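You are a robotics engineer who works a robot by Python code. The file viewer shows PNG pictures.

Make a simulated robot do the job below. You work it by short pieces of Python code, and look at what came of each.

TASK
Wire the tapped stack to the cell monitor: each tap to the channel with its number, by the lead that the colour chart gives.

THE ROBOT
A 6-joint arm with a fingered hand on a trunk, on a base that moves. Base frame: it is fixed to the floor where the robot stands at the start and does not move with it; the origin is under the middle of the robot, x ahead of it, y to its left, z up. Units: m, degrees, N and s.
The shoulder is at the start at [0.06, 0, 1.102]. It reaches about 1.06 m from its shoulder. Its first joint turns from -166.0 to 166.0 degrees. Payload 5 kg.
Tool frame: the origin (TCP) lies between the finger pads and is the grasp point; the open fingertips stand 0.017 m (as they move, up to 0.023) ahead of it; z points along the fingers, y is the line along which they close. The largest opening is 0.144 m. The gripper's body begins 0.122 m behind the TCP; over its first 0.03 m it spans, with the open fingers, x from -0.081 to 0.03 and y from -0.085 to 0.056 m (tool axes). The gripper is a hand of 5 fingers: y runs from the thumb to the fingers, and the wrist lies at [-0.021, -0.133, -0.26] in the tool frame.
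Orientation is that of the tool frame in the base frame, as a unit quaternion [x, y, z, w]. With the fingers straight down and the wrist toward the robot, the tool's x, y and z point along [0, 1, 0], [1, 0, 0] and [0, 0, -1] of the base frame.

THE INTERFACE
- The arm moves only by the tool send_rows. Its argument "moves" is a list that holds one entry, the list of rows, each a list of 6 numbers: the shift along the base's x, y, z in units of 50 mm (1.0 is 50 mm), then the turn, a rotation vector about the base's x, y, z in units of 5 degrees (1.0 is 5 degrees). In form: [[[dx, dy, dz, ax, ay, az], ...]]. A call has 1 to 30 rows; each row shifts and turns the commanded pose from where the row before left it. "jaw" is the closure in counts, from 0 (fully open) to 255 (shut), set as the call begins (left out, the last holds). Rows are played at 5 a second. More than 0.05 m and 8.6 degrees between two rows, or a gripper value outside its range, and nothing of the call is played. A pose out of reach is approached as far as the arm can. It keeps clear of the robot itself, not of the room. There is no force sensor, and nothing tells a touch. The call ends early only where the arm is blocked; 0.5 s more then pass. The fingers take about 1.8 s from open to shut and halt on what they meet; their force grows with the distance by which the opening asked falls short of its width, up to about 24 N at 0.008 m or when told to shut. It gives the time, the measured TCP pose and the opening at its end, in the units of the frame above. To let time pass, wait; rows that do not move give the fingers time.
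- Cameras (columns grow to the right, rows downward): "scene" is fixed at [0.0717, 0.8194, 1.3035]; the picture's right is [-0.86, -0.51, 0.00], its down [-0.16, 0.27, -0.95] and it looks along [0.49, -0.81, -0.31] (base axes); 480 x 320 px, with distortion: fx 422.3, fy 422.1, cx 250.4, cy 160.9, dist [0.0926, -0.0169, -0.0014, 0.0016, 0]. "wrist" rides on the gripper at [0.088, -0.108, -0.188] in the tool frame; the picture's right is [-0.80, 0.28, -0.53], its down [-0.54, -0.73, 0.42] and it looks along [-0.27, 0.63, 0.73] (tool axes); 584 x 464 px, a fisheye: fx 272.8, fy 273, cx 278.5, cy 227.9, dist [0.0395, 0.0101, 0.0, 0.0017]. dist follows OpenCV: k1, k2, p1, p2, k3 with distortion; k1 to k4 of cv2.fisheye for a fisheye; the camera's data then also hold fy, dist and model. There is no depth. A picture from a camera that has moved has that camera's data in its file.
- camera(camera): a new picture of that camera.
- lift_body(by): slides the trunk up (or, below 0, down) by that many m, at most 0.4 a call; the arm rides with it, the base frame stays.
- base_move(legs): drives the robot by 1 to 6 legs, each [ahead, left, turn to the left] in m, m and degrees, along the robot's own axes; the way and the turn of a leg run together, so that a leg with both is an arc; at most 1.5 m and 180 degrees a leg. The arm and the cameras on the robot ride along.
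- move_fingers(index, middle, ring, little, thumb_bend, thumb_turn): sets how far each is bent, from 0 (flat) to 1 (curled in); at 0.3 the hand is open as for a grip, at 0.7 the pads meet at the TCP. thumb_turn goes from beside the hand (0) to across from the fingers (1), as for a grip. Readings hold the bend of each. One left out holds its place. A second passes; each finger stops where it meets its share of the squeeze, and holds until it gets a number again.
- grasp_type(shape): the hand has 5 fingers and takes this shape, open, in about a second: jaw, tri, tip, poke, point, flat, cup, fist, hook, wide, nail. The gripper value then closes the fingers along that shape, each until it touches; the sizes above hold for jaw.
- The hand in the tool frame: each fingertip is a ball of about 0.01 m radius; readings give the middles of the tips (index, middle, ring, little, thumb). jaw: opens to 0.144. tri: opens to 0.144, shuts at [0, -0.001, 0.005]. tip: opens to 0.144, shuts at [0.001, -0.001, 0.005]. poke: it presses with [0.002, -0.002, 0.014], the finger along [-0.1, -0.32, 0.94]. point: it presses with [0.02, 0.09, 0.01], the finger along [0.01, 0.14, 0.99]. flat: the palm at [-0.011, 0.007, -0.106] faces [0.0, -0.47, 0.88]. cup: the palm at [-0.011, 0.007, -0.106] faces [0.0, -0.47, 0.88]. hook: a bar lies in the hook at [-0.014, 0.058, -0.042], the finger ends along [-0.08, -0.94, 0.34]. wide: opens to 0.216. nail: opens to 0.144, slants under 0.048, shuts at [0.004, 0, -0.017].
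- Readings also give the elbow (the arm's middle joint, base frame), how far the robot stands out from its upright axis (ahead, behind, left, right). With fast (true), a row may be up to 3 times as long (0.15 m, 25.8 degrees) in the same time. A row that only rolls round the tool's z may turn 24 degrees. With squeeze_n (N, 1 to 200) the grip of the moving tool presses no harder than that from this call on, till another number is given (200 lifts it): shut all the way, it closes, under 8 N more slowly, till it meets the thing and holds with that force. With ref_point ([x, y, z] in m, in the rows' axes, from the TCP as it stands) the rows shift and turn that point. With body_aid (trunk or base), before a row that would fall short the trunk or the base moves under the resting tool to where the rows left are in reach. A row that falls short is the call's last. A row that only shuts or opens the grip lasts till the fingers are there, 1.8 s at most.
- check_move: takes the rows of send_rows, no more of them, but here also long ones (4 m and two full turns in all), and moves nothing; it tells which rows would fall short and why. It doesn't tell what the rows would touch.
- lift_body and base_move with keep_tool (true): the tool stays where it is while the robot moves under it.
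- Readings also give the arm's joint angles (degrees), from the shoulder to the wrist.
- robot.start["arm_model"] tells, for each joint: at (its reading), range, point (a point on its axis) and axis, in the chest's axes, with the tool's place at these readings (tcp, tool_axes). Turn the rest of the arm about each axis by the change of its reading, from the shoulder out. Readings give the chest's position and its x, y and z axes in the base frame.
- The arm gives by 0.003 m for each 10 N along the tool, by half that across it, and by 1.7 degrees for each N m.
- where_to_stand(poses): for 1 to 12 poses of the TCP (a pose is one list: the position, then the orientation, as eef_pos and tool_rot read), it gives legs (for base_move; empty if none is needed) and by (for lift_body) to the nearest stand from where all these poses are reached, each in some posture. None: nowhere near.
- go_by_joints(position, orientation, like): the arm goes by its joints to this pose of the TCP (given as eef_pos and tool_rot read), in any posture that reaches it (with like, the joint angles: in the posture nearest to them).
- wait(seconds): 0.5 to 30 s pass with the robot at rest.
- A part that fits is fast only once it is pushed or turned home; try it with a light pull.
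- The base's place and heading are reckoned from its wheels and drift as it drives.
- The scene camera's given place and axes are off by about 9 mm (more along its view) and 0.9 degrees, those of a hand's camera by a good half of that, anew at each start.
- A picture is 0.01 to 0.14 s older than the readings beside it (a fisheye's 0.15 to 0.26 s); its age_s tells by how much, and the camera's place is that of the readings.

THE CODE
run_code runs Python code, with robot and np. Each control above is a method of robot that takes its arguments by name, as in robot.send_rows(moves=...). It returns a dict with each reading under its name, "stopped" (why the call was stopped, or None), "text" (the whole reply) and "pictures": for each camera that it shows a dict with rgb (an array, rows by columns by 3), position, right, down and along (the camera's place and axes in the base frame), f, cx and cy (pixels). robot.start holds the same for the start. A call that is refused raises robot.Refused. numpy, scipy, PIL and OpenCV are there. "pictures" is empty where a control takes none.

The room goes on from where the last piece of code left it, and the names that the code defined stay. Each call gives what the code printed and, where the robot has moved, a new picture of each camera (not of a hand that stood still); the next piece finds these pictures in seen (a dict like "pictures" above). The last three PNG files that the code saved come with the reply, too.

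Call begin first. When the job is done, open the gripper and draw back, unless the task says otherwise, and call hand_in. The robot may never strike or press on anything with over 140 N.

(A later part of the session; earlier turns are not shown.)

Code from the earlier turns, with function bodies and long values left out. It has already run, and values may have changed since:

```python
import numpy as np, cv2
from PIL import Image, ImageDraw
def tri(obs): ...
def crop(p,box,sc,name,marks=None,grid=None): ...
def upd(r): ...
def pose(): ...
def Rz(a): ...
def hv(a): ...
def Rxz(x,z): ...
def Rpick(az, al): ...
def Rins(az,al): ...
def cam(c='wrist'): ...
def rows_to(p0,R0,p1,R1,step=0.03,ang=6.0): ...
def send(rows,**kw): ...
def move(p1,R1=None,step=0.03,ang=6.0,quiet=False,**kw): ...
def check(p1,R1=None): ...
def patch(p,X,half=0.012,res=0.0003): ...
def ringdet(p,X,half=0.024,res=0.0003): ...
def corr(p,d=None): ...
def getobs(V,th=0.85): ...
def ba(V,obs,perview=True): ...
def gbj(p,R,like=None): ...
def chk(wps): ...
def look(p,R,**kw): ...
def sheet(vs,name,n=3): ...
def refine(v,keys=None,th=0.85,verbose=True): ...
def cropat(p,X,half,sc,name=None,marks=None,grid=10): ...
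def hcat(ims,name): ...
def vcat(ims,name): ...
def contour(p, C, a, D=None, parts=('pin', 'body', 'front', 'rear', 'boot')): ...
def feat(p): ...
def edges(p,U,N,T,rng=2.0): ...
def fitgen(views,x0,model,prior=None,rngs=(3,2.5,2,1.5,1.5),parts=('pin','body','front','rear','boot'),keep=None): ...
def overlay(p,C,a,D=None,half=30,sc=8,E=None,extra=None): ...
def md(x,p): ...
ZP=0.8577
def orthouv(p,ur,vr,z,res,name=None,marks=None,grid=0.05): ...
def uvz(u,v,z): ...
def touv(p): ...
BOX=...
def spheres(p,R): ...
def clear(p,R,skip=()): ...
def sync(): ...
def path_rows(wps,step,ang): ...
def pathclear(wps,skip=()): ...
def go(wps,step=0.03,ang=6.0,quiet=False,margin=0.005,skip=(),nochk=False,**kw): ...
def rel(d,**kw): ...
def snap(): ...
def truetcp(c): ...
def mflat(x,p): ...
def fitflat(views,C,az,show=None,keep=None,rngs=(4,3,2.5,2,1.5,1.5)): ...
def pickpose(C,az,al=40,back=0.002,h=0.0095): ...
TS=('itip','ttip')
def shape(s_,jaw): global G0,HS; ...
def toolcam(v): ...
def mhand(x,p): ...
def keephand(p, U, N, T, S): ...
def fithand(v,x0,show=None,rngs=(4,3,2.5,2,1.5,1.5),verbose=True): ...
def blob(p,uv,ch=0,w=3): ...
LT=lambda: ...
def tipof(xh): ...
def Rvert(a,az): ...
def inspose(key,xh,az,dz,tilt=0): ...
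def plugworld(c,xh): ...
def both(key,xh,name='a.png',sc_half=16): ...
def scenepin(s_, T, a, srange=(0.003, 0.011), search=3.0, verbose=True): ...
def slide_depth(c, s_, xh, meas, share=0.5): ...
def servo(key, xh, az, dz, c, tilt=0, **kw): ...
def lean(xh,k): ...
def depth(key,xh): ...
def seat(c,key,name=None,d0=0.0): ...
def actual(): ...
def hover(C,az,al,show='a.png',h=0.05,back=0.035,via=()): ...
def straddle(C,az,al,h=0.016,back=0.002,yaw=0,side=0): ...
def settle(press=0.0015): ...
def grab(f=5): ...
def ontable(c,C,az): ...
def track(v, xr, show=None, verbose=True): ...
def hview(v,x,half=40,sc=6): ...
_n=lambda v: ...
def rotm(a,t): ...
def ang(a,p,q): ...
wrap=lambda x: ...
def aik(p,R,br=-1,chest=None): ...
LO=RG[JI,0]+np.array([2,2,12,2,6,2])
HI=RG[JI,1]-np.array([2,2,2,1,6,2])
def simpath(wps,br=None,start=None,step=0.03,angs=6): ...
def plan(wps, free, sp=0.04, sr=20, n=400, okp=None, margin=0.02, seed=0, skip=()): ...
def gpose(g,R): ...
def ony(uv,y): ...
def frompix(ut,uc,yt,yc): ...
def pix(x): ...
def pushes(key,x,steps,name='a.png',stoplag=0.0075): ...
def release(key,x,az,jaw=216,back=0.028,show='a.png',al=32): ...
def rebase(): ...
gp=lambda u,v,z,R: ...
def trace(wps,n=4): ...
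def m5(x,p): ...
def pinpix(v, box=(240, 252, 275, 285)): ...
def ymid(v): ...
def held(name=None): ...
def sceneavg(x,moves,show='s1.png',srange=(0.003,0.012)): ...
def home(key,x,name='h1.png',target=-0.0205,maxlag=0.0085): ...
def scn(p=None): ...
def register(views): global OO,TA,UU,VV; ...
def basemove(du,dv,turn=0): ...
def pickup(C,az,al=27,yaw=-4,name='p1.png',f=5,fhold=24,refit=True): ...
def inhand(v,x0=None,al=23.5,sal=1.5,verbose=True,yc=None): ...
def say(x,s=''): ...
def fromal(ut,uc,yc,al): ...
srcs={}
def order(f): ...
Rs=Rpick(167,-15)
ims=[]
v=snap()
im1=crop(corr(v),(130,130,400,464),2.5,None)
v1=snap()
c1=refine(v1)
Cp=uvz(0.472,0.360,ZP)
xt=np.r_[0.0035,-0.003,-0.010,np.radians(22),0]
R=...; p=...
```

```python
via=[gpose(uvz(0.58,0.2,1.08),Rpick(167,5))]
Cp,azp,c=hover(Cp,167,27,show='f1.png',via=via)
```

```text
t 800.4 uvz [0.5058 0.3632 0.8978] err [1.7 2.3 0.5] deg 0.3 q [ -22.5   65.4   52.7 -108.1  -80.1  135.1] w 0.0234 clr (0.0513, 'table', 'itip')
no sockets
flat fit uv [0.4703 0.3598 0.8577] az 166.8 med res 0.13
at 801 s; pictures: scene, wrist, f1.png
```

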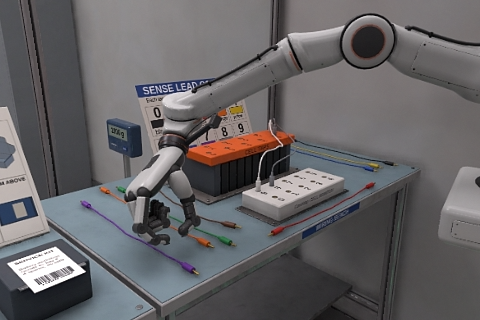

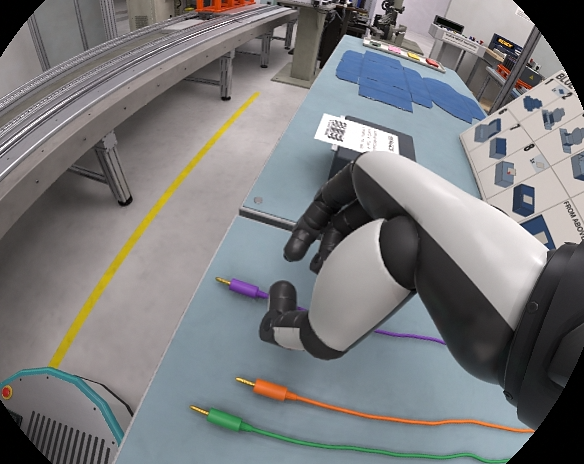

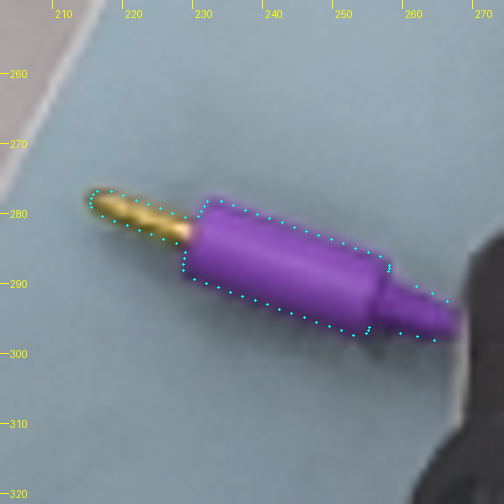

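```python
xp=pickup(Cp,azp,27,name='p1.png')
```

```text
straddle: G-plug along,side,height mm [-1.2  2.4 17.8]
flat fit uv [0.4698 0.3612 0.8577] az 167.3 med res 0.24
G height 17.8 -> 9.2
closed 0.0069 [0.0047, 0.0111, -0.0161] [0.0044, -0.0172, -0.0177]
t 810.8 uvz [0.4663 0.3612 0.8674] err [-0.7  1.8 -1.4] deg 0.3 q [ -24.    59.    69.6 -106.1  -66.8  124.4] w 0.0038 clr (0.0162, 'table', 'rpip')
plug C [  1.9  -3.  -11.3] alpha 18.0 yaw -2.2 tip [31.3 -4.2 -1.7] r -13.6 px [[251.2, 262.6], [285.7, 275.4]] res 0.19 w 0.0038
at 811 s; pictures: scene, wrist, p1.png
```

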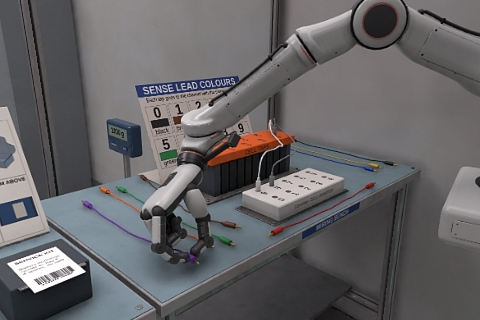

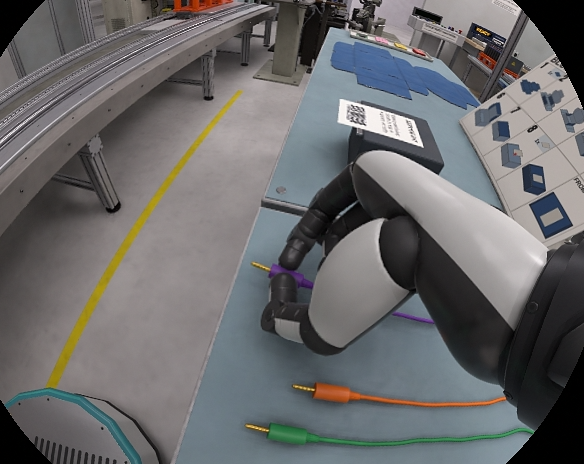

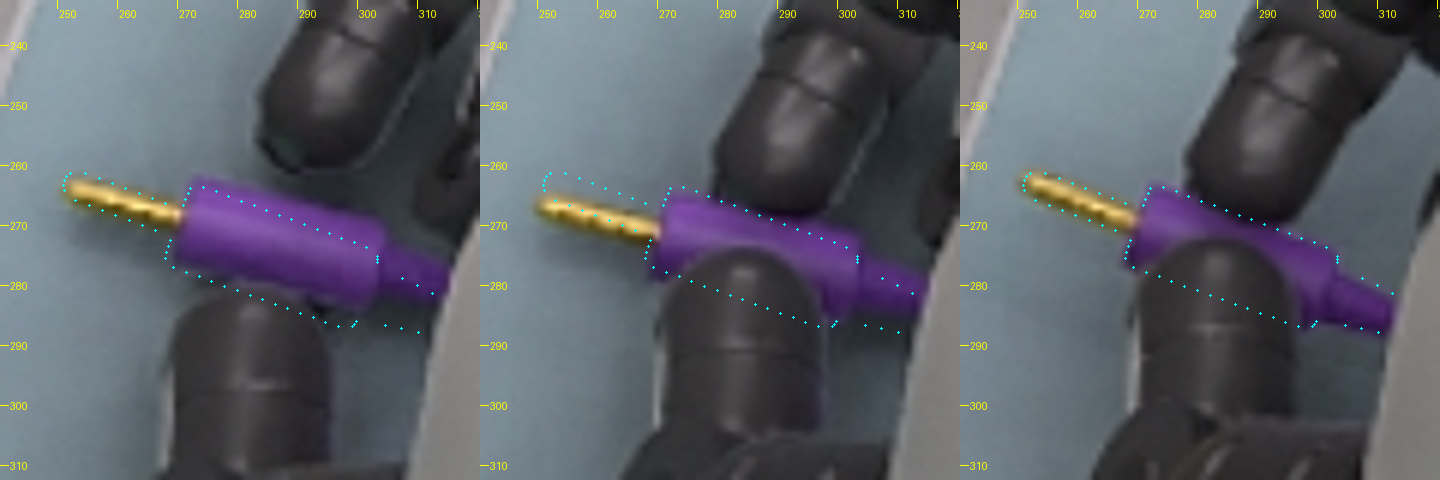

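```python
W=[gpose(uvz(0.50,0.36,0.98),Rins(-8,100)),gpose(uvz(0.57,0.35,1.12),Rins(5,70)),gpose(uvz(0.62,0.34,1.26),Rins(10,45)),gpose(uvz(0.60,0.31,1.36),Rins(10,25))]
trace(W); print(chk(W)); print(pathclear(W,TS))
```

```text
[0.48 0.36 0.91] [ -24.   56.   71. -109.  -66.  123.]
[0.49 0.36 0.93] [ -25.   53.   71. -112.  -66.  122.]
[0.49 0.36 0.96] [ -25.   50.   71. -115.  -65.  121.]
[0.5  0.36 0.98] [ -26.   47.   71. -118.  -65.  120.]
[0.52 0.36 1.02] [ -26.   43.   72. -120.  -63.  115.]
[0.53 0.36 1.05] [ -26.   39.   73. -123.  -61.  110.]
[0.55 0.35 1.09] [ -26.   36.   74. -124.  -59.  104.]
[0.57 0.35 1.12] [ -25.   33.   74. -126.  -56.   98.]
[0.58 0.35 1.16] [ -25.   30.   76. -126.  -54.   92.]
[0.59 0.34 1.19] [ -24.   27.   77. -125.  -51.   86.]
[0.61 0.34 1.23] [ -24.   24.   77. -124.  -48.   80.]
[0.62 0.34 1.26] [ -23.   22.   78. -121.  -46.   73.]
[0.61 0.33 1.29] [ -23.   18.   82. -119.  -42.   66.]
[0.61 0.32 1.31] [ -23.   14.   86. -116.  -38.   59.]
[0.6  0.32 1.34] [ -23.   10.   89. -112.  -35.   51.]
[0.6  0.31 1.36] [ -23.    7.   92. -106.  -33.   42.]
every row is in reach
(0.0486, 'table', 'tip_j')
at 811 s; pictures: scene, wrist
```

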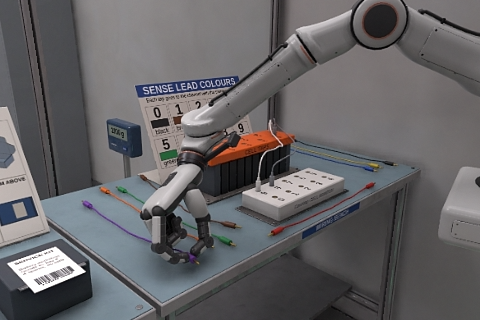

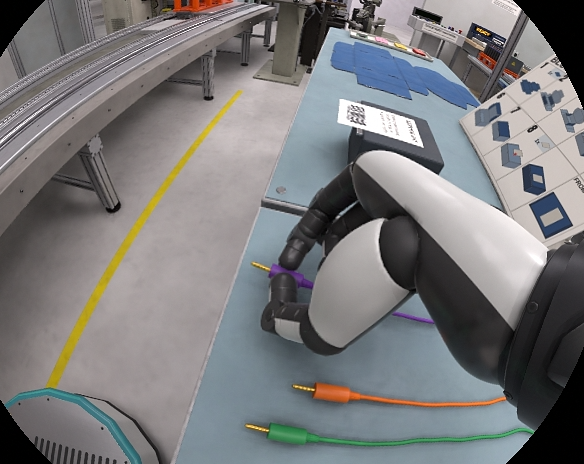

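```python
def staged(W,step=0.015,ang=4,name='s1.png',box=None,**kw):
    ims=[]
    for w in W:
        go([w],step=step,ang=ang,skip=TS,**kw); held(); s_=scn()
        ims.append(Image.fromarray(s_['rgb']) if box is None else crop(s_,box,3,None))
    if name: hcat(ims[-4:],name)
staged(W)
v=snap(); xp=inhand(v,xp); hview(v,xp,sc=8).save('i1.png')
```

```text
t 813.3 uvz [0.5022 0.3641 0.9621] err [ 2.4  3.1 -0.9] deg 0.2 q [ -26.1   48.1   70.1 -118.   -65.1  121.1] w 0.0041 clr (0.0486, 'table', 'tip_j')
t 816.1 uvz [0.5798 0.356  1.1051] err [ 2.   2.3 -0.5] deg 0.2 q [ -25.3   33.5   73.8 -125.9  -56.1   98. ] w 0.0041 clr (0.1223, 'kit', 'mpip')
t 819.5 uvz [0.6323 0.347  1.2507] err [-0.4  1.  -0.1] deg 0.2 q [ -23.1   22.5   77.2 -121.6  -46.2   73.5] w 0.0036 clr (0.2061, 'chartL', 'lpip')
t 822.7 uvz [0.6145 0.3186 1.3556] err [-0.1  1.7 -0.6] deg 0.3 q [ -23.2    7.4   91.9 -107.   -32.2   42.4] w 0.0036 clr (0.2561, 'chartL', 'idip')
plug C [  1.9  -3.  -10.4] alpha 23.4 yaw 1.5 tip [30.3 -2.1  1.9] r -9.9 px [[251.0, 262.6], [285.1, 275.6]] res 0.18 w 0.0036
at 825 s; pictures: scene, wrist, s1.png, i1.png
```

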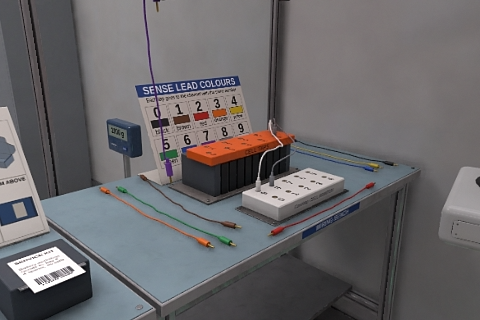

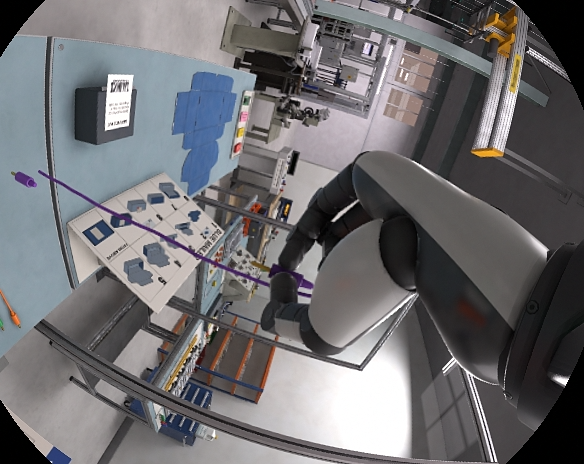

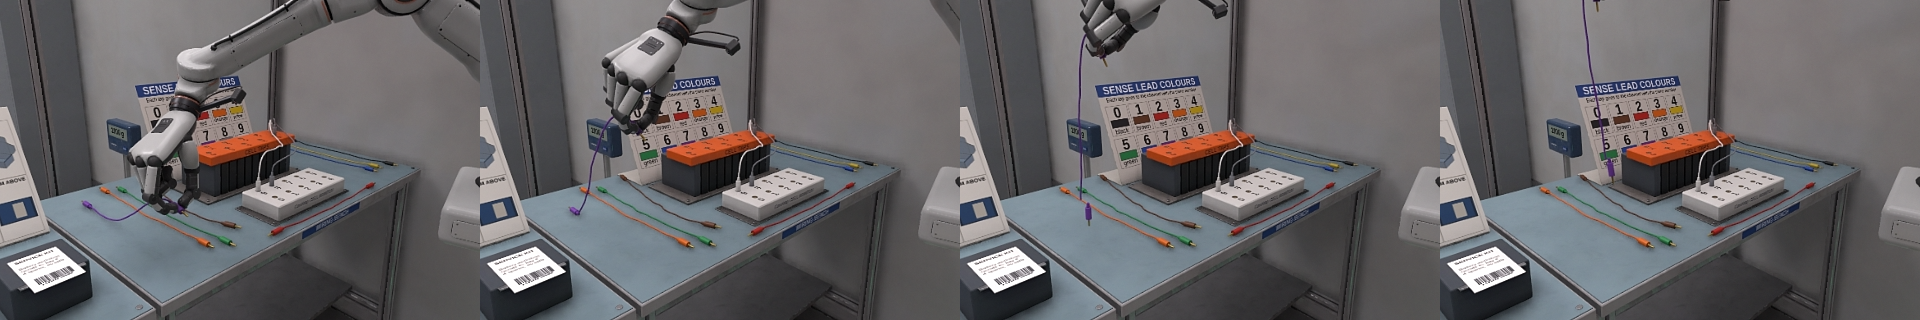

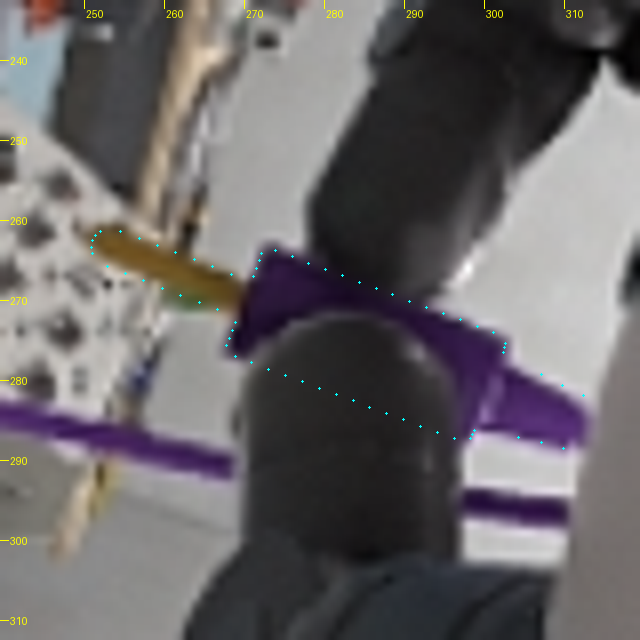

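```python
for (u_,v_) in [(0.57,-0.337),(0.59,-0.32),(0.61,-0.31),(0.62,-0.33),(0.64,-0.35),(0.68,-0.37)]:
    for az in (180,195,210,225,240):
        p,R=pickpose(uvz(u_,v_,ZP),az-4,27); q=aik(p,R)
        cl=[c_ for c_ in clear(p,R,TS) if c_[1]!='table'][:2]
        print((u_,v_),az,None if q is None else np.round(q).astype(int),cl)
print(BOX)
```

```text
(0.57, -0.337) 180 [  35   71   51 -118 -123  107] [(0.025, 'plate', 'lpip'), (0.0368, 'mflange', 'rpip')]
(0.57, -0.337) 195 [  31   72   48 -121 -129  102] [(0.0244, 'mflange', 'lpip'), (0.0382, 'plate', 'lpip')]
(0.57, -0.337) 210 [  27   72   49 -128 -131   93] [(0.0105, 'mflange', 'lpip'), (0.023, 'monitor', 'lmcp')]
(0.57, -0.337) 225 [  23   69   54 -139 -126   81] [(0.0055, 'mflange', 'lpip'), (0.0076, 'monitor', 'lmcp')]
(0.57, -0.337) 240 [  19   65   62 -151 -119   67] [(-0.0051, 'cover', 'flange'), (0.0036, 'monitor', 'lmcp')]
(0.59, -0.32) 180 [  33   74   45 -114 -126  111] [(0.0059, 'plate', 'lpip'), (0.0239, 'mflange', 'mpip')]
(0.59, -0.32) 195 [  29   76   40 -116 -135  108] [(0.0124, 'mflange', 'rpip'), (0.0156, 'stack', 'lmcp')]
(0.59, -0.32) 210 [  25   76   41 -122 -137   99] [(0.0062, 'mflange', 'rpip'), (0.0144, 'cover', 'palm2')]
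(0.59, -0.32) 225 [  21   73   47 -134 -133   86] [(-0.0077, 'cover', 'palm2'), (0.002, 'monitor', 'lmcp')]
(0.59, -0.32) 240 [  18   68   55 -147 -124   71] [(-0.0132, 'cover', 'flange'), (-0.0025, 'monitor', 'lmcp')]
(0.61, -0.31) 180 [  31   79   36 -109 -132  118] [(0.0011, 'plate', 'lpip'), (0.0104, 'cover', 'palm')]
(0.61, -0.31) 195 [  28   83   27 -106 -146  119] [(-0.0067, 'stack', 'lmcp'), (-0.0038, 'cover', 'palm')]
(0.61, -0.31) 210 [  24   83   27 -111 -151  112] [(-0.0072, 'cover', 'palm'), (0.0042, 'mflange', 'rpip')]
(0.61, -0.31) 225 [  20   78   36 -126 -143   94] [(-0.0207, 'cover', 'palm2'), (0.0003, 'mflange', 'rpip')]
(0.61, -0.31) 240 [  17   73   47 -142 -131   75] [(-0.0327, 'cover', 'palm2'), (-0.0152, 'stack', 'palm2')]
(0.62, -0.33) 180 [  33   88   17  -96 -150  133] [(0.0023, 'plate', 'lpip'), (0.0286, 'cover', 'palm')]
(0.62, -0.33) 195 None [(0.0011, 'plate', 'lpip'), (0.0102, 'stack', 'lmcp')]
(0.62, -0.33) 210 None [(-0.0004, 'cover', 'palm'), (0.0052, 'stack', 'lmcp')]
(0.62, -0.33) 225 [  22   85   24 -116 -156  103] [(-0.0007, 'cover', 'palm2'), (0.0134, 'mflange', 'rpip')]
(0.62, -0.33) 240 [  18   76   41 -140 -136   77] [(-0.0227, 'cover', 'palm2'), (-0.0002, 'stack', 'palm2')]
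(0.64, -0.35) 180 None [(0.0155, 'plate', 'rpip'), (0.0432, 'cover', 'mmcp')]
(0.64, -0.35) 195 None [(0.0035, 'plate', 'lpip'), (0.0302, 'stack', 'lmcp')]
(0.64, -0.35) 210 None [(0.0011, 'plate', 'lpip'), (0.0115, 'stack', 'lmcp')]
(0.64, -0.35) 225 None [(0.0038, 'cover', 'palm'), (0.0133, 'plate', 'lpip')]
(0.64, -0.35) 240 [  20   86   21 -127 -155   89] [(-0.0027, 'cover', 'palm2'), (0.0189, 'stack', 'palm2')]
(0.68, -0.37) 180 None [(0.0345, 'plate', 'rpip'), (0.0595, 'cover', 'imcp')]
(0.68, -0.37) 195 None [(0.0191, 'plate', 'lpip'), (0.0502, 'stack', 'lmcp')]
(0.68, -0.37) 210 None [(0.0083, 'plate', 'lpip'), (0.0315, 'stack', 'lmcp')]
(0.68, -0.37) 225 None [(0.0036, 'plate', 'lpip'), (0.0193, 'stack', 'lmcp')]
(0.68, -0.37) 240 None [(0.0041, 'plate', 'lpip'), (0.013, 'cover', 'palm')]
{'table': ([0.423, -0.587, 0.7], [1.0, 1.8, 0.8517]), 'monitor': ([0.487, -0.212, 0.8], [0.612, 0.076, 0.896]), 'stack': ([0.698, -0.23, 0.8], [0.832, 0.094, 0.96]), 'chart1': ([0.88, -0.287, 0.8], [1.05, 0.14, 0.94]), 'chart2': ([0.91, -0.287, 0.8], [1.05, 0.14, 1.03]), 'chart3': ([0.945, -0.287, 0.8], [1.05, 0.14, 1.14]), 'wall': ([-1, -1, 0], [2, -0.62, 3]), 'kit': ([0.52, 0.52, 0.8], [0.645, 0.7, 0.94]), 'chartL': ([0.805, 0.47, 0.8], [1.05, 1.0, 1.15]), 'scale': ([1.0, -0.1, 0.8], [1.3, 0.4, 1.1]), 'cover': ([0.694, -0.25, 0.956], [0.802, 0.113, 0.978]), 'plate': ([0.677, -0.271, 0.8], [0.86, 0.132, 0.857]), 'mflange': ([0.475, -0.236, 0.8], [0.614, 0.096, 0.856])}
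at 825 s; pictures: none, as the robot has not moved
```

```python
W1=[gpose(uvz(0.54,0.20,1.40),Rins(5,25)),gpose(uvz(0.50,-0.05,1.40),Rins(-15,25)),gpose(uvz(0.495,-0.335,1.36),Rins(-40,25)),gpose(uvz(0.495,-0.335,1.27),Rins(-40,25))]
W2=[gpose(uvz(0.50,-0.335,1.21),Rins(-40,25)),gpose(uvz(0.57,-0.31,1.13),Rins(-30,25)),gpose(uvz(0.585,-0.20,1.07),Rins(-10,24)),gpose(uvz(0.575,-0.08,1.0),Rins(12,23))]
trace(W1+W2); print(chk(W1+W2)); print(pathclear(W1+W2,TS))
```

```text
[0.58 0.28 1.37] [ -22.    2.   97. -107.  -33.   43.]
[0.57 0.25 1.38] [ -20.   -3.  101. -108.  -33.   45.]
[0.55 0.23 1.39] [ -19.   -8.  104. -110.  -34.   47.]
[0.54 0.2  1.4 ] [ -18.  -12.  107. -112.  -35.   50.]
[0.53 0.14 1.4 ] [ -13.  -20.  114. -114.  -36.   52.]
[0.52 0.07 1.4 ] [  -7.  -27.  119. -114.  -38.   54.]
[0.51 0.01 1.4 ] [   1.  -32.  123. -113.  -42.   55.]
[ 0.5  -0.05  1.4 ] [  11.  -37.  125. -110.  -48.   55.]
[ 0.5  -0.12  1.39] [  24.  -39.  128. -104.  -54.   52.]
[ 0.5  -0.19  1.38] [ 36. -39. 129. -99. -60.  48.]
[ 0.5  -0.26  1.37] [ 47. -36. 129. -95. -64.  44.]
[ 0.49 -0.33  1.36] [ 56. -32. 128. -92. -66.  40.]
[ 0.49 -0.33  1.34] [ 56. -32. 131. -90. -64.  36.]
[ 0.49 -0.33  1.32] [ 56. -31. 134. -88. -63.  32.]
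[ 0.49 -0.33  1.29] [ 56. -31. 137. -86. -62.  27.]
[ 0.49 -0.33  1.27] [ 56. -30. 139. -84. -61.  22.]
[ 0.5  -0.33  1.26] [ 56. -29. 141. -82. -61.  19.]
[ 0.5  -0.33  1.24] [ 56. -28. 142. -80. -60.  16.]
[ 0.5  -0.33  1.22] [ 55. -26. 144. -78. -60.  12.]
[ 0.5  -0.33  1.21] [ 55. -25. 145. -76. -59.   9.]
[ 0.52 -0.33  1.19] [ 53. -20. 144. -72. -60.   3.]
[ 0.53 -0.32  1.17] [ 51. -14. 143. -69. -61.  -2.]
[ 0.55 -0.32  1.15] [ 50.  -9. 141. -66. -62.  -7.]
[ 0.57 -0.31  1.13] [ 48.  -3. 139. -64. -64. -10.]
[ 0.57 -0.28  1.12] [ 46.  -0. 139. -63. -67. -12.]
[ 0.58 -0.25  1.1 ] [ 44.   3. 139. -63. -69. -15.]
[ 0.58 -0.23  1.08] [ 42.   6. 138. -63. -72. -17.]
[ 0.58 -0.2   1.07] [ 40.  10. 136. -63. -74. -18.]
[ 0.58 -0.17  1.05] [ 37.  13. 135. -63. -77. -20.]
[ 0.58 -0.14  1.03] [ 35.  17. 134. -64. -79. -22.]
[ 0.58 -0.11  1.02] [ 32.  21. 132. -65. -81. -24.]
[ 0.57 -0.08  1.  ] [ 29.  25. 130. -66. -83. -25.]
would fall short: row 4, 5, 6, 7, 8, 9, 10 (row 4: the arm would meet the robot's body; short by 0.04 m and 3.0 degrees; another posture of the arm reaches the last pose; with body_aid the robot looks for a place from which the rows are in reach)
(0.0946, 'monitor', 'idip')
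at 830 s; pictures: scene, wrist
```

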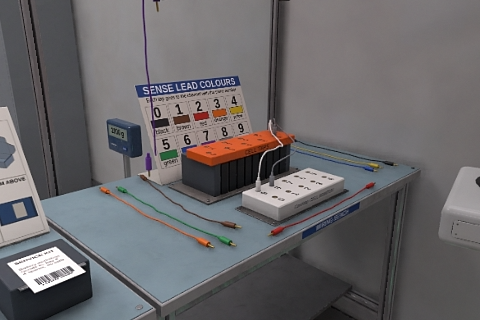

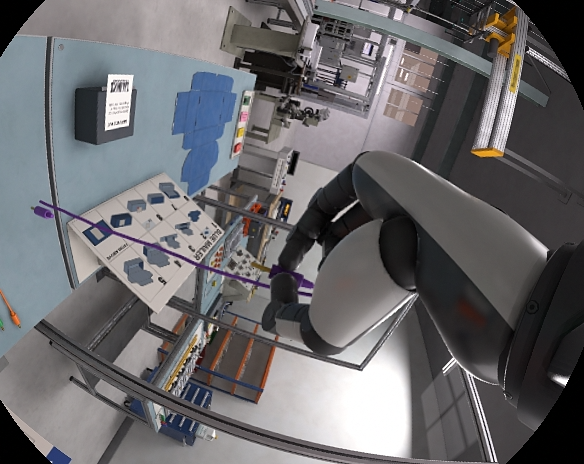

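```python
W1=[gpose(uvz(0.57,0.20,1.40),Rins(5,30)),gpose(uvz(0.555,-0.05,1.40),Rins(-20,35)),gpose(uvz(0.53,-0.31,1.37),Rins(-45,35)),gpose(uvz(0.50,-0.335,1.27),Rins(-48,32))]
W2=[gpose(uvz(0.505,-0.335,1.21),Rins(-48,32)),gpose(uvz(0.57,-0.31,1.13),Rins(-32,28)),gpose(uvz(0.585,-0.20,1.07),Rins(-10,24)),gpose(uvz(0.575,-0.08,1.0),Rins(12,23))]
print(chk(W1+W2)); print(pathclear(W1+W2,TS))
```

```text
would fall short: row 5, 6, 7, 8, 9, 10 (row 5: the arm would meet the robot's body; short by 0.109 m and 10.0 degrees; another posture of the arm reaches the last pose; with body_aid the robot looks for a place from which the rows are in reach)
(0.0946, 'monitor', 'idip')
at 834 s; pictures: scene, wrist
```

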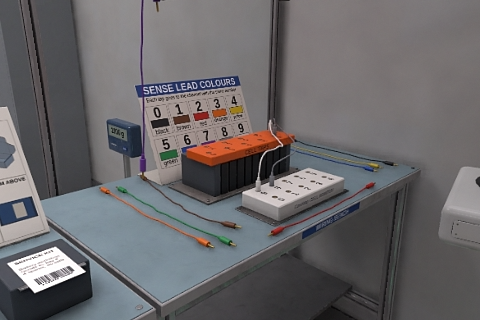

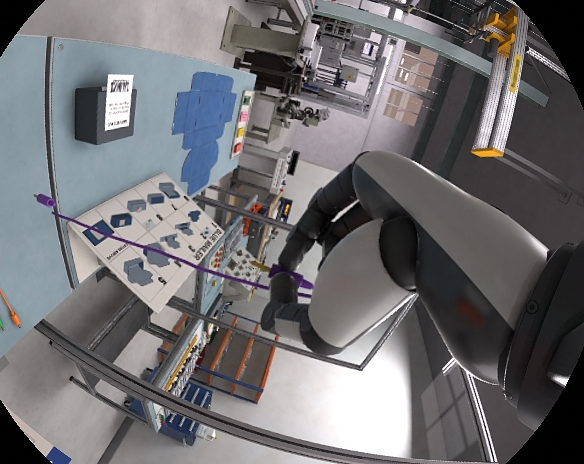

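```python
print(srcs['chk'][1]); 
for k in range(1,5): print(k,chk(W1[:k])[:90])
trace(W1)
```

```text
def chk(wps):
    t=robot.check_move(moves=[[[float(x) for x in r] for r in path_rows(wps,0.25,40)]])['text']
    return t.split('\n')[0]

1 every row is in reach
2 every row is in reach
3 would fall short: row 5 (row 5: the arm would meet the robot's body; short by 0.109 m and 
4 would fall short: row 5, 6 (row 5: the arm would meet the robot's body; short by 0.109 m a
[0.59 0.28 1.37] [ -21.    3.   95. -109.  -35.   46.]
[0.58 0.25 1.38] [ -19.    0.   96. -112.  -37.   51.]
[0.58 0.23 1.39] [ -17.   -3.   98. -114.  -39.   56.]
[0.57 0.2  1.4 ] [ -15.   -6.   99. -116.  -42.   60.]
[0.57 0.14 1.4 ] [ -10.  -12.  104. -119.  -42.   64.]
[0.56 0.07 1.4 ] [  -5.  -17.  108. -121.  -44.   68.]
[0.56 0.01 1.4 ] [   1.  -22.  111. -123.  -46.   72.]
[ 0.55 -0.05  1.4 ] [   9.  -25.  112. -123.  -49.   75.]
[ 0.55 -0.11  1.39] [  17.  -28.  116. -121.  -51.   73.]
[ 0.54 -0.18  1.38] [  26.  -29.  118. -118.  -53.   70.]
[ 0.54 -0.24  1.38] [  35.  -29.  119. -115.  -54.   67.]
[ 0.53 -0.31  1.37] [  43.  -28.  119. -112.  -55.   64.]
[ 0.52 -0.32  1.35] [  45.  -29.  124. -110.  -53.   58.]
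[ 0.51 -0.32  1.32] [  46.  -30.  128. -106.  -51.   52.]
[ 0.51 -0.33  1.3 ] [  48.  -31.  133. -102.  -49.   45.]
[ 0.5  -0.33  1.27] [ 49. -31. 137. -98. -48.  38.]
at 839 s; pictures: scene, wrist
```

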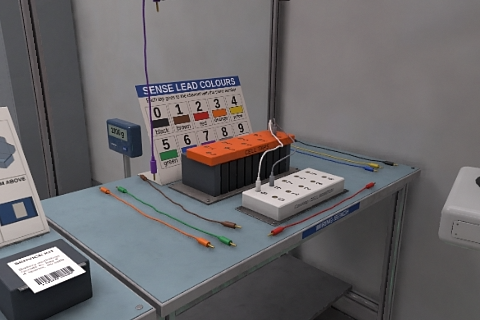

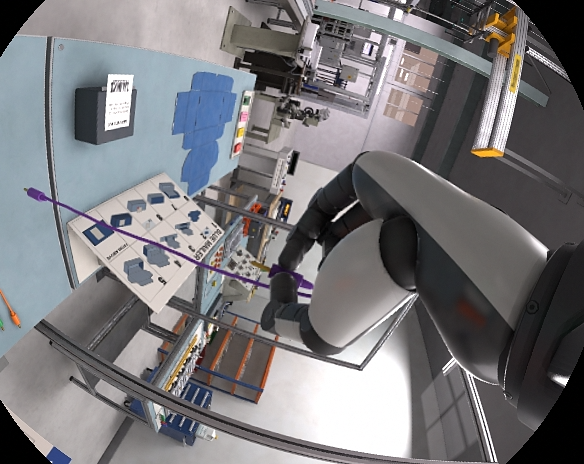

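```python
for (u_,v_,z_) in [(0.55,-0.05,1.39),(0.55,-0.2,1.35),(0.52,-0.33,1.30),(0.505,-0.335,1.25),(0.505,-0.335,1.21)]:
    for h in(-10,-30,-48):
        print((u_,v_,z_),h,[np.round(aik(*gpose(uvz(u_,v_,z_),Rins(h,al)))[[0,1,2]]).astype(int).tolist() for al in(25,40,55,70)], clear(*gpose(uvz(u_,v_,z_),Rins(h,55)))[0])
```

```text
(0.55, -0.05, 1.39) -10 [[15, -27, 120], [15, -19, 108], [14, -10, 94], [13, 0, 80]] (0.3605, 'wall', 'fore')
(0.55, -0.05, 1.39) -30 [[-2, -31, 123], [2, -25, 112], [6, -16, 100], [10, -7, 88]] (0.3525, 'wall', 'fore')
(0.55, -0.05, 1.39) -48 [[-18, -28, 121], [-11, -24, 111], [-3, -18, 101], [4, -11, 92]] (0.3399, 'wall', 'fore')
(0.55, -0.2, 1.35) -10 [[42, -19, 120], [39, -14, 109], [35, -6, 96], [32, 3, 83]] (0.226, 'wall', 'wrist')
(0.55, -0.2, 1.35) -30 [[31, -31, 128], [31, -24, 117], [31, -15, 104], [31, -5, 92]] (0.2726, 'wall', 'wrist')
(0.55, -0.2, 1.35) -48 [[14, -35, 131], [19, -28, 120], [23, -20, 109], [27, -11, 98]] (0.3243, 'wall', 'wrist')
(0.52, -0.33, 1.3) -10 [[61, -8, 117], [57, -5, 108], [52, 0, 97], [48, 8, 85]] (0.096, 'wall', 'wrist')
(0.52, -0.33, 1.3) -30 [[57, -22, 129], [54, -17, 118], [51, -10, 107], [48, -1, 94]] (0.1426, 'wall', 'wrist')
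(0.52, -0.33, 1.3) -48 [[46, -32, 136], [46, -26, 125], [46, -17, 113], [46, -8, 101]] (0.1943, 'wall', 'wrist')
(0.505, -0.335, 1.25) -10 [[64, -6, 123], [59, -5, 114], [54, -1, 104], [49, 6, 93]] (0.091, 'wall', 'wrist')
(0.505, -0.335, 1.25) -30 [[60, -21, 136], [56, -17, 125], [53, -10, 114], [50, -2, 102]] (0.1376, 'wall', 'wrist')
(0.505, -0.335, 1.25) -48 [[48, -32, 143], [48, -26, 133], [48, -18, 121], [48, -9, 110]] (0.1893, 'wall', 'wrist')
(0.505, -0.335, 1.21) -10 [[63, -4, 126], [59, -3, 118], [54, 1, 109], [49, 7, 98]] (0.091, 'wall', 'wrist')
(0.505, -0.335, 1.21) -30 [[60, -18, 139], [56, -15, 130], [53, -9, 119], [50, -1, 107]] (0.1376, 'wall', 'wrist')
(0.505, -0.335, 1.21) -48 [[48, -29, 147], [48, -25, 137], [48, -17, 126], [48, -8, 114]] (0.1893, 'wall', 'wrist')
at 839 s; pictures: none, as the robot has not moved
```

```python
W1=[gpose(uvz(0.56,0.20,1.39),Rins(5,35)),gpose(uvz(0.55,-0.05,1.39),Rins(-10,42)),gpose(uvz(0.535,-0.2,1.36),Rins(-15,42)),gpose(uvz(0.485,-0.345,1.32),Rins(-22,42))]
W2=[gpose(uvz(0.485,-0.345,1.22),Rins(-22,40)),gpose(uvz(0.56,-0.32,1.13),Rins(-20,30)),gpose(uvz(0.585,-0.20,1.07),Rins(-5,24)),gpose(uvz(0.575,-0.08,1.0),Rins(12,23))]
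t=chk(W1+W2); print(t); print(pathclear(W1+W2,TS))
if t.startswith('every'):
    go(W1,step=0.014,ang=3,skip=TS); held()
    robot.wait(seconds=2); v=snap(); s_=scn(); xp=inhand(v,xp)
    crop(s_,(250,0,450,220),4,'z5.png',grid=20)
```

```text
every row is in reach
(0.0946, 'monitor', 'idip')
t 852.9 uvz [ 0.5    -0.3469  1.3111] err [ 0.3 -0.3 -0.5] deg 0.3 q [ 60.3 -14.5 112.9 -92.  -96.8  54. ] w 0.0033 clr (0.1141, 'wall', 'wrist')
plug C [  1.4  -3.4 -11.1] alpha 23.5 yaw 2.5 tip [29.7 -2.   1.3] r -10.2 px [[252.0, 262.6], [285.9, 276.1]] res 0.21 w 0.0033
at 856 s; pictures: scene, wrist, z5.png
```

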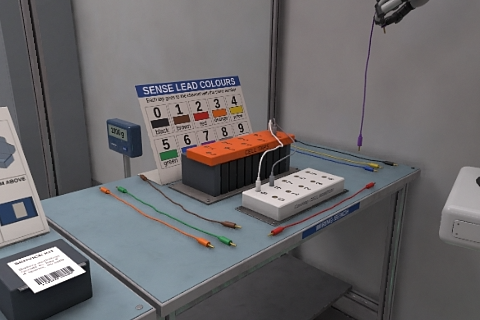

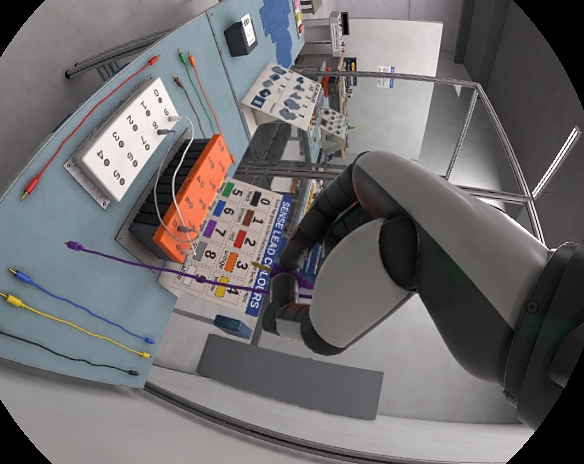

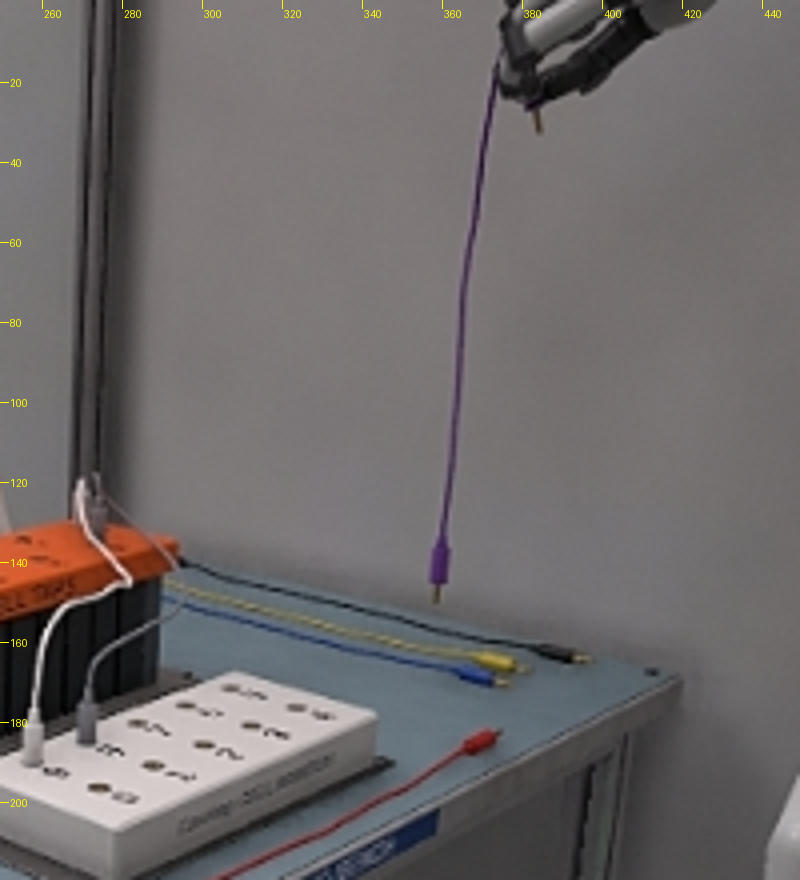

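```python
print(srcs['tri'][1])
c=corr(v); P=tri([(c,(65,243)),(s_,(358.5,150))]) ; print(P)
```

```text
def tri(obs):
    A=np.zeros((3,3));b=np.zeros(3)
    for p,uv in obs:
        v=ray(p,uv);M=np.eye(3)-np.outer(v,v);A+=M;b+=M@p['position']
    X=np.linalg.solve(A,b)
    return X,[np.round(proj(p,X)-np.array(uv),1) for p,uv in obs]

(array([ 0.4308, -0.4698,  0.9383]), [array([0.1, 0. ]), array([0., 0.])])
at 856 s; pictures: none, as the robot has not moved
```

```python
W2=[gpose(uvz(0.478,-0.345,1.228),Rins(-22,42)),gpose(uvz(0.55,-0.34,1.16),Rins(-20,36)),gpose(uvz(0.575,-0.31,1.11),Rins(-18,30)),gpose(uvz(0.585,-0.20,1.07),Rins(-5,24)),gpose(uvz(0.575,-0.09,1.01),Rins(12,23))]
staged(W2,step=0.01,ang=3,name='s2.png',box=(240,60,400,220))
v=snap(); xp=inhand(v,xp)
```

```text
t 858.8 uvz [ 0.4913 -0.3462  1.2215] err [-1.2  0.8  1.9] deg 0.2 q [ 61.3 -13.1 124.4 -92.9 -89.3  39. ] w 0.0033 clr (0.1141, 'wall', 'wrist')
t 862.6 uvz [ 0.5643 -0.3406  1.1544] err [-1.   0.9  1.2] deg 0.5 q [ 54.8  -1.1 125.5 -86.2 -77.   18.1] w 0.0033 clr (0.1143, 'wall', 'wrist')
t 864.5 uvz [ 0.5898 -0.3094  1.1064] err [-1.   1.7  1.6] deg 0.3 q [ 50.6   4.8 130.4 -76.  -73.2  -0.7] w 0.0033 clr (0.1211, 'wall', 'wrist')
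t 867.5 uvz [ 0.6005 -0.1961  1.0679] err [-0.6  1.2  1.4] deg 0.1 q [ 40.4  11.7 133.5 -67.1 -78.2 -15.8] w 0.0033 clr (0.1342, 'cover', 'tip_j')
t 870.6 uvz [ 0.5893 -0.0798  1.0072] err [0.  2.7 0.4] deg 0.3 q [ 29.6  23.3 129.8 -67.  -82.7 -23.2] w 0.0033 clr (0.0988, 'cover', 'tip_j')
plug C [  1.8  -3.1 -10.3] alpha 19.5 yaw 0.7 tip [31.  -2.7  0. ] r -11.8 px [[251.2, 262.1], [285.1, 275.8]] res 0.11 w 0.0033
at 871 s; pictures: scene, wrist, s2.png
```

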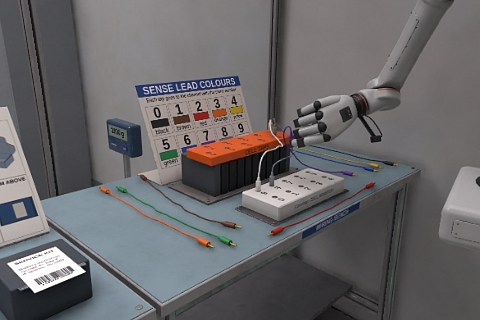

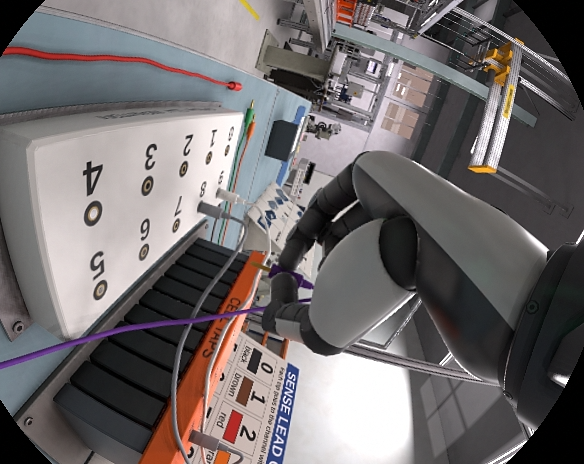

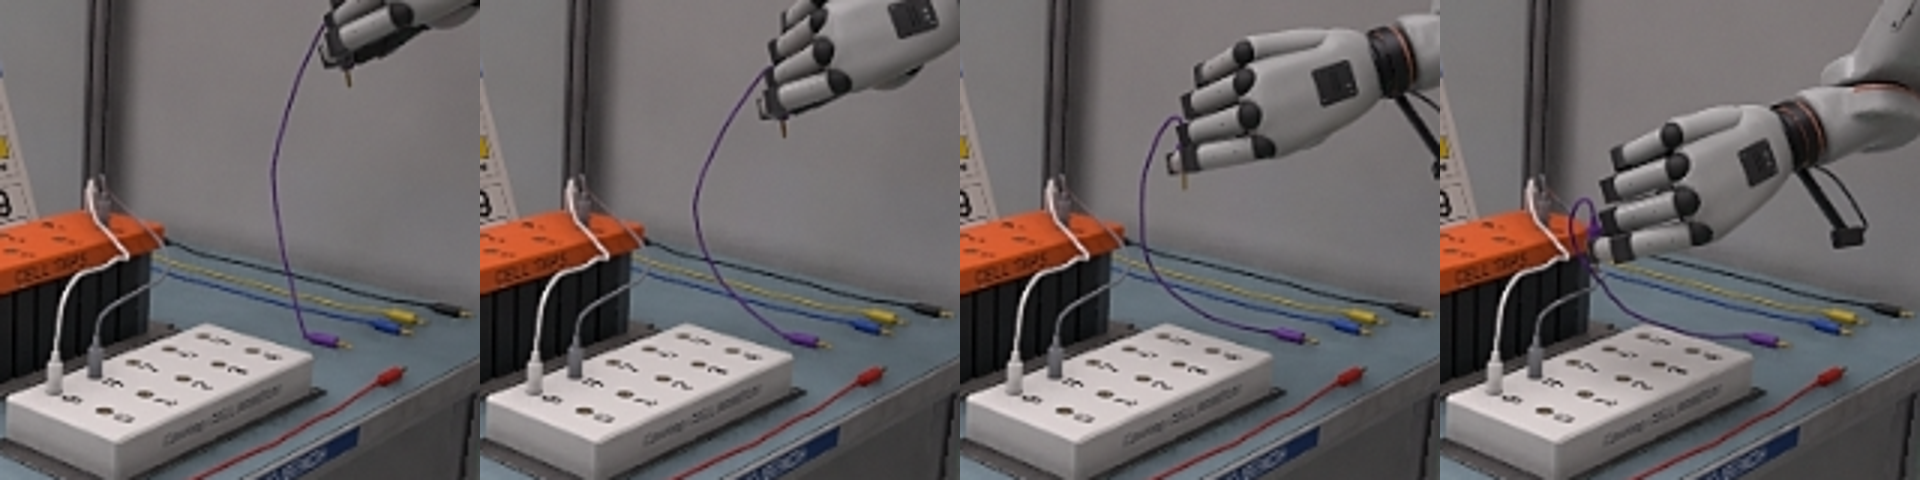

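```python
c=refine(snap())
p,R=inspose('M7',xp,12,0.03); go([(p-hv(12)*0.012,R)],step=0.012,skip=TS)
c=refine(snap()); servo('M7',xp,12,0.012,c,step=0.006,skip=TS,margin=0)
v=snap(); xp=inhand(v,xp,al=21.5); c=refine(v); servo('M7',xp,12,0.005,c,step=0.004,skip=TS,margin=0)
v=snap(); xp=inhand(v,xp,al=21.5)
c,s_=both('M7',xp,'b1.png',sc_half=10)
T,a=plugworld(c,xp); meas=scenepin(s_,T,a,(0.001,0.005))
```

```text
refine 8 rms 0.04 [ 1.1  0.2 -0.1] [0.01 0.09 0.02]
t 873.1 uvz [ 0.5812 -0.0632  0.9553] err [-0.   2.6  0.4] deg 0.2 q [ 28.2  32.4 131.  -59.4 -85.1 -36.6] w 0.0037 clr (0.0507, 'monitor', 'idip')
refine 5 rms 0.07 [-1.   0.6 -0.3] [0.13 0.09 0.04]
t 875.0 uvz [ 0.5922 -0.0607  0.9364] err [-0.6  1.9  0.5] deg 0.3 q [ 27.   36.1 128.6 -58.  -84.6 -38.5] w 0.0037 clr (0.0316, 'monitor', 'idip')
plug C [ 1.4 -2.8 -9.8] alpha 21.5 yaw 3.1 tip [30.2 -1.1  1.5] r -10.1 px [[251.8, 261.6], [285.2, 275.9]] res 0.17 w 0.0037
refine 3 rms 0.03 [-0.7  0.5  0.8] [0.28 0.21 0.05]
t 876.5 uvz [ 0.5939 -0.0623  0.9275] err [ 1.  2. -1.] deg 0.1 q [ 26.7  35.5 127.8 -61.3 -81.  -38.6] w 0.0037 clr (0.0234, 'monitor', 'idip')
plug C [  1.4  -3.1 -10.3] alpha 21.6 yaw 1.7 tip [30.1 -2.2  1.1] r -10.5 px [[251.6, 262.5], [285.5, 276.1]] res 0.18 w 0.0037
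refine 3 rms 0.02 [-0.6  0.6  0.4] [0.07 0.09 0.07]
tip-socket uvz mm [ 1.4  -1.8   5.55] tilt uv deg [ 0.7 -1.2] w 0.0037
scene pin offset px: colour 0.60 (0.9) lum 0.80 (-19.5)
at 878 s; pictures: scene, wrist, b1.png
```

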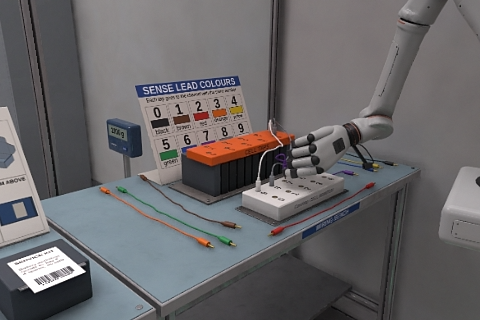

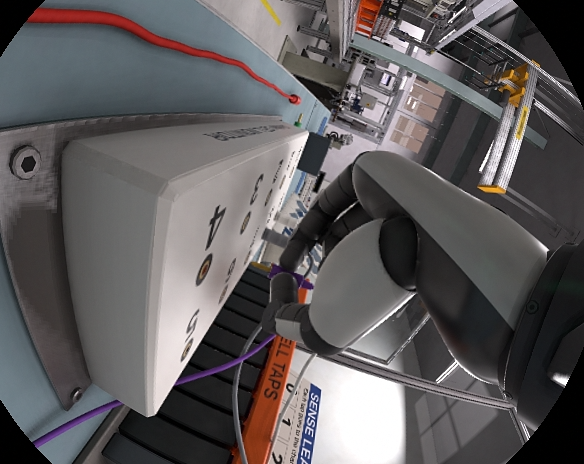

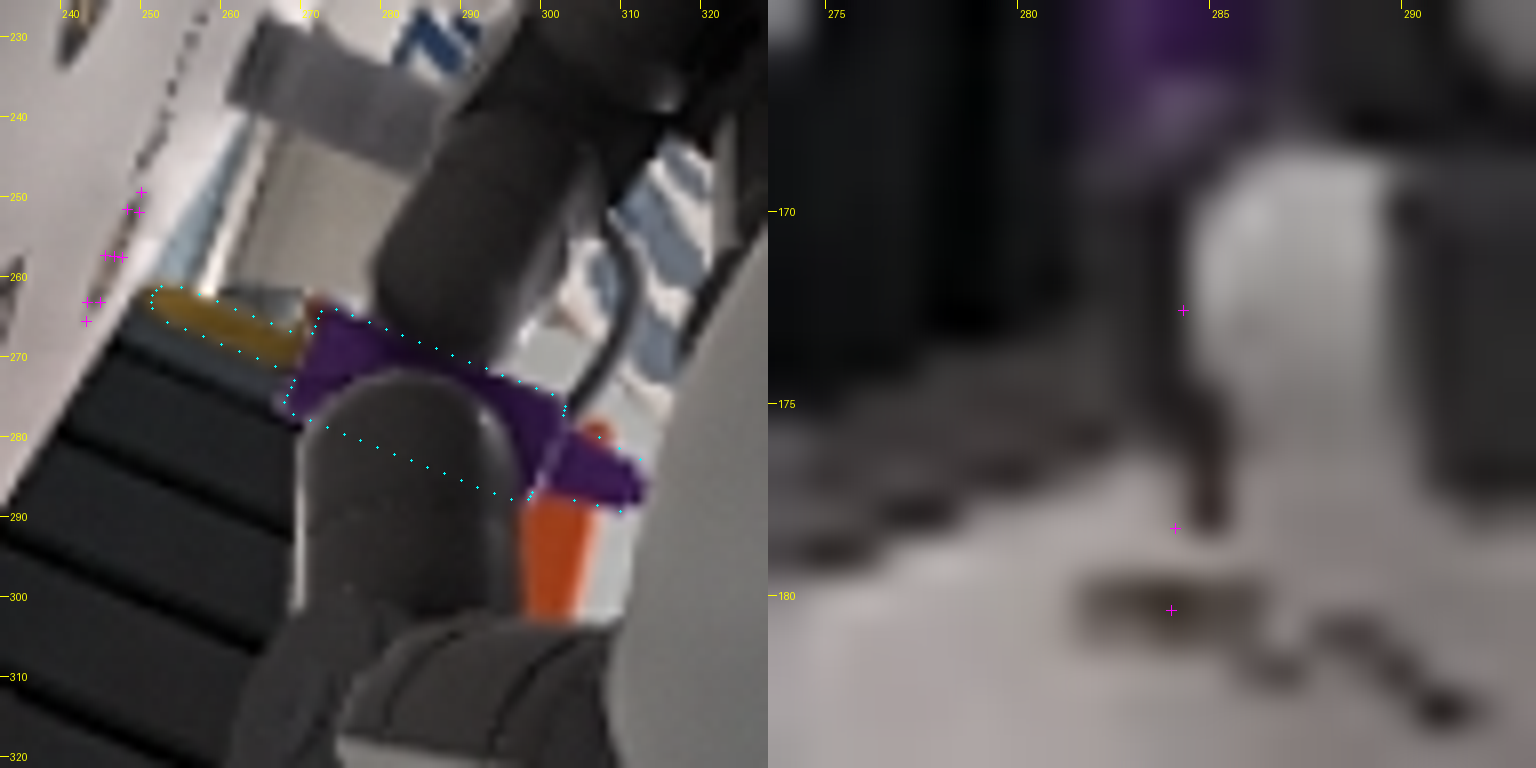

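```python
xp=slide_depth(c,s_,xp,meas,share=0.5)
servo('M7',xp,12,0.0035,c,step=0.004,skip=TS,margin=-0.004)
c,s_=both('M7',xp,'b2.png',sc_half=10)
T,a=plugworld(c,xp); meas=scenepin(s_,T,a,(0.001,0.005))
```

```text
depth shift -2.5 mm -> C [  1.6  -3.7 -11.3] alpha 19.6 yaw 0.5 tip [30.8 -3.4 -0.9]
t 878.2 uvz [ 0.593  -0.0588  0.9273] err [0.5 3.5 0.5] deg 0.4 q [ 26.9  37.5 128.  -57.7 -84.5 -39.1] w 0.0033 clr (0.0227, 'monitor', 'idip')
refine 1 rms 0.00 [0.3 0.2 0. ] [-0.01  0.02 -0.01]
tip-socket uvz mm [-0.71 -0.7   3.98] tilt uv deg [ 0.  -0.4] w 0.0032
scene pin offset px: colour -0.70 (1.4) lum -0.50 (-27.0)
at 879 s; pictures: scene, wrist, b2.png
```

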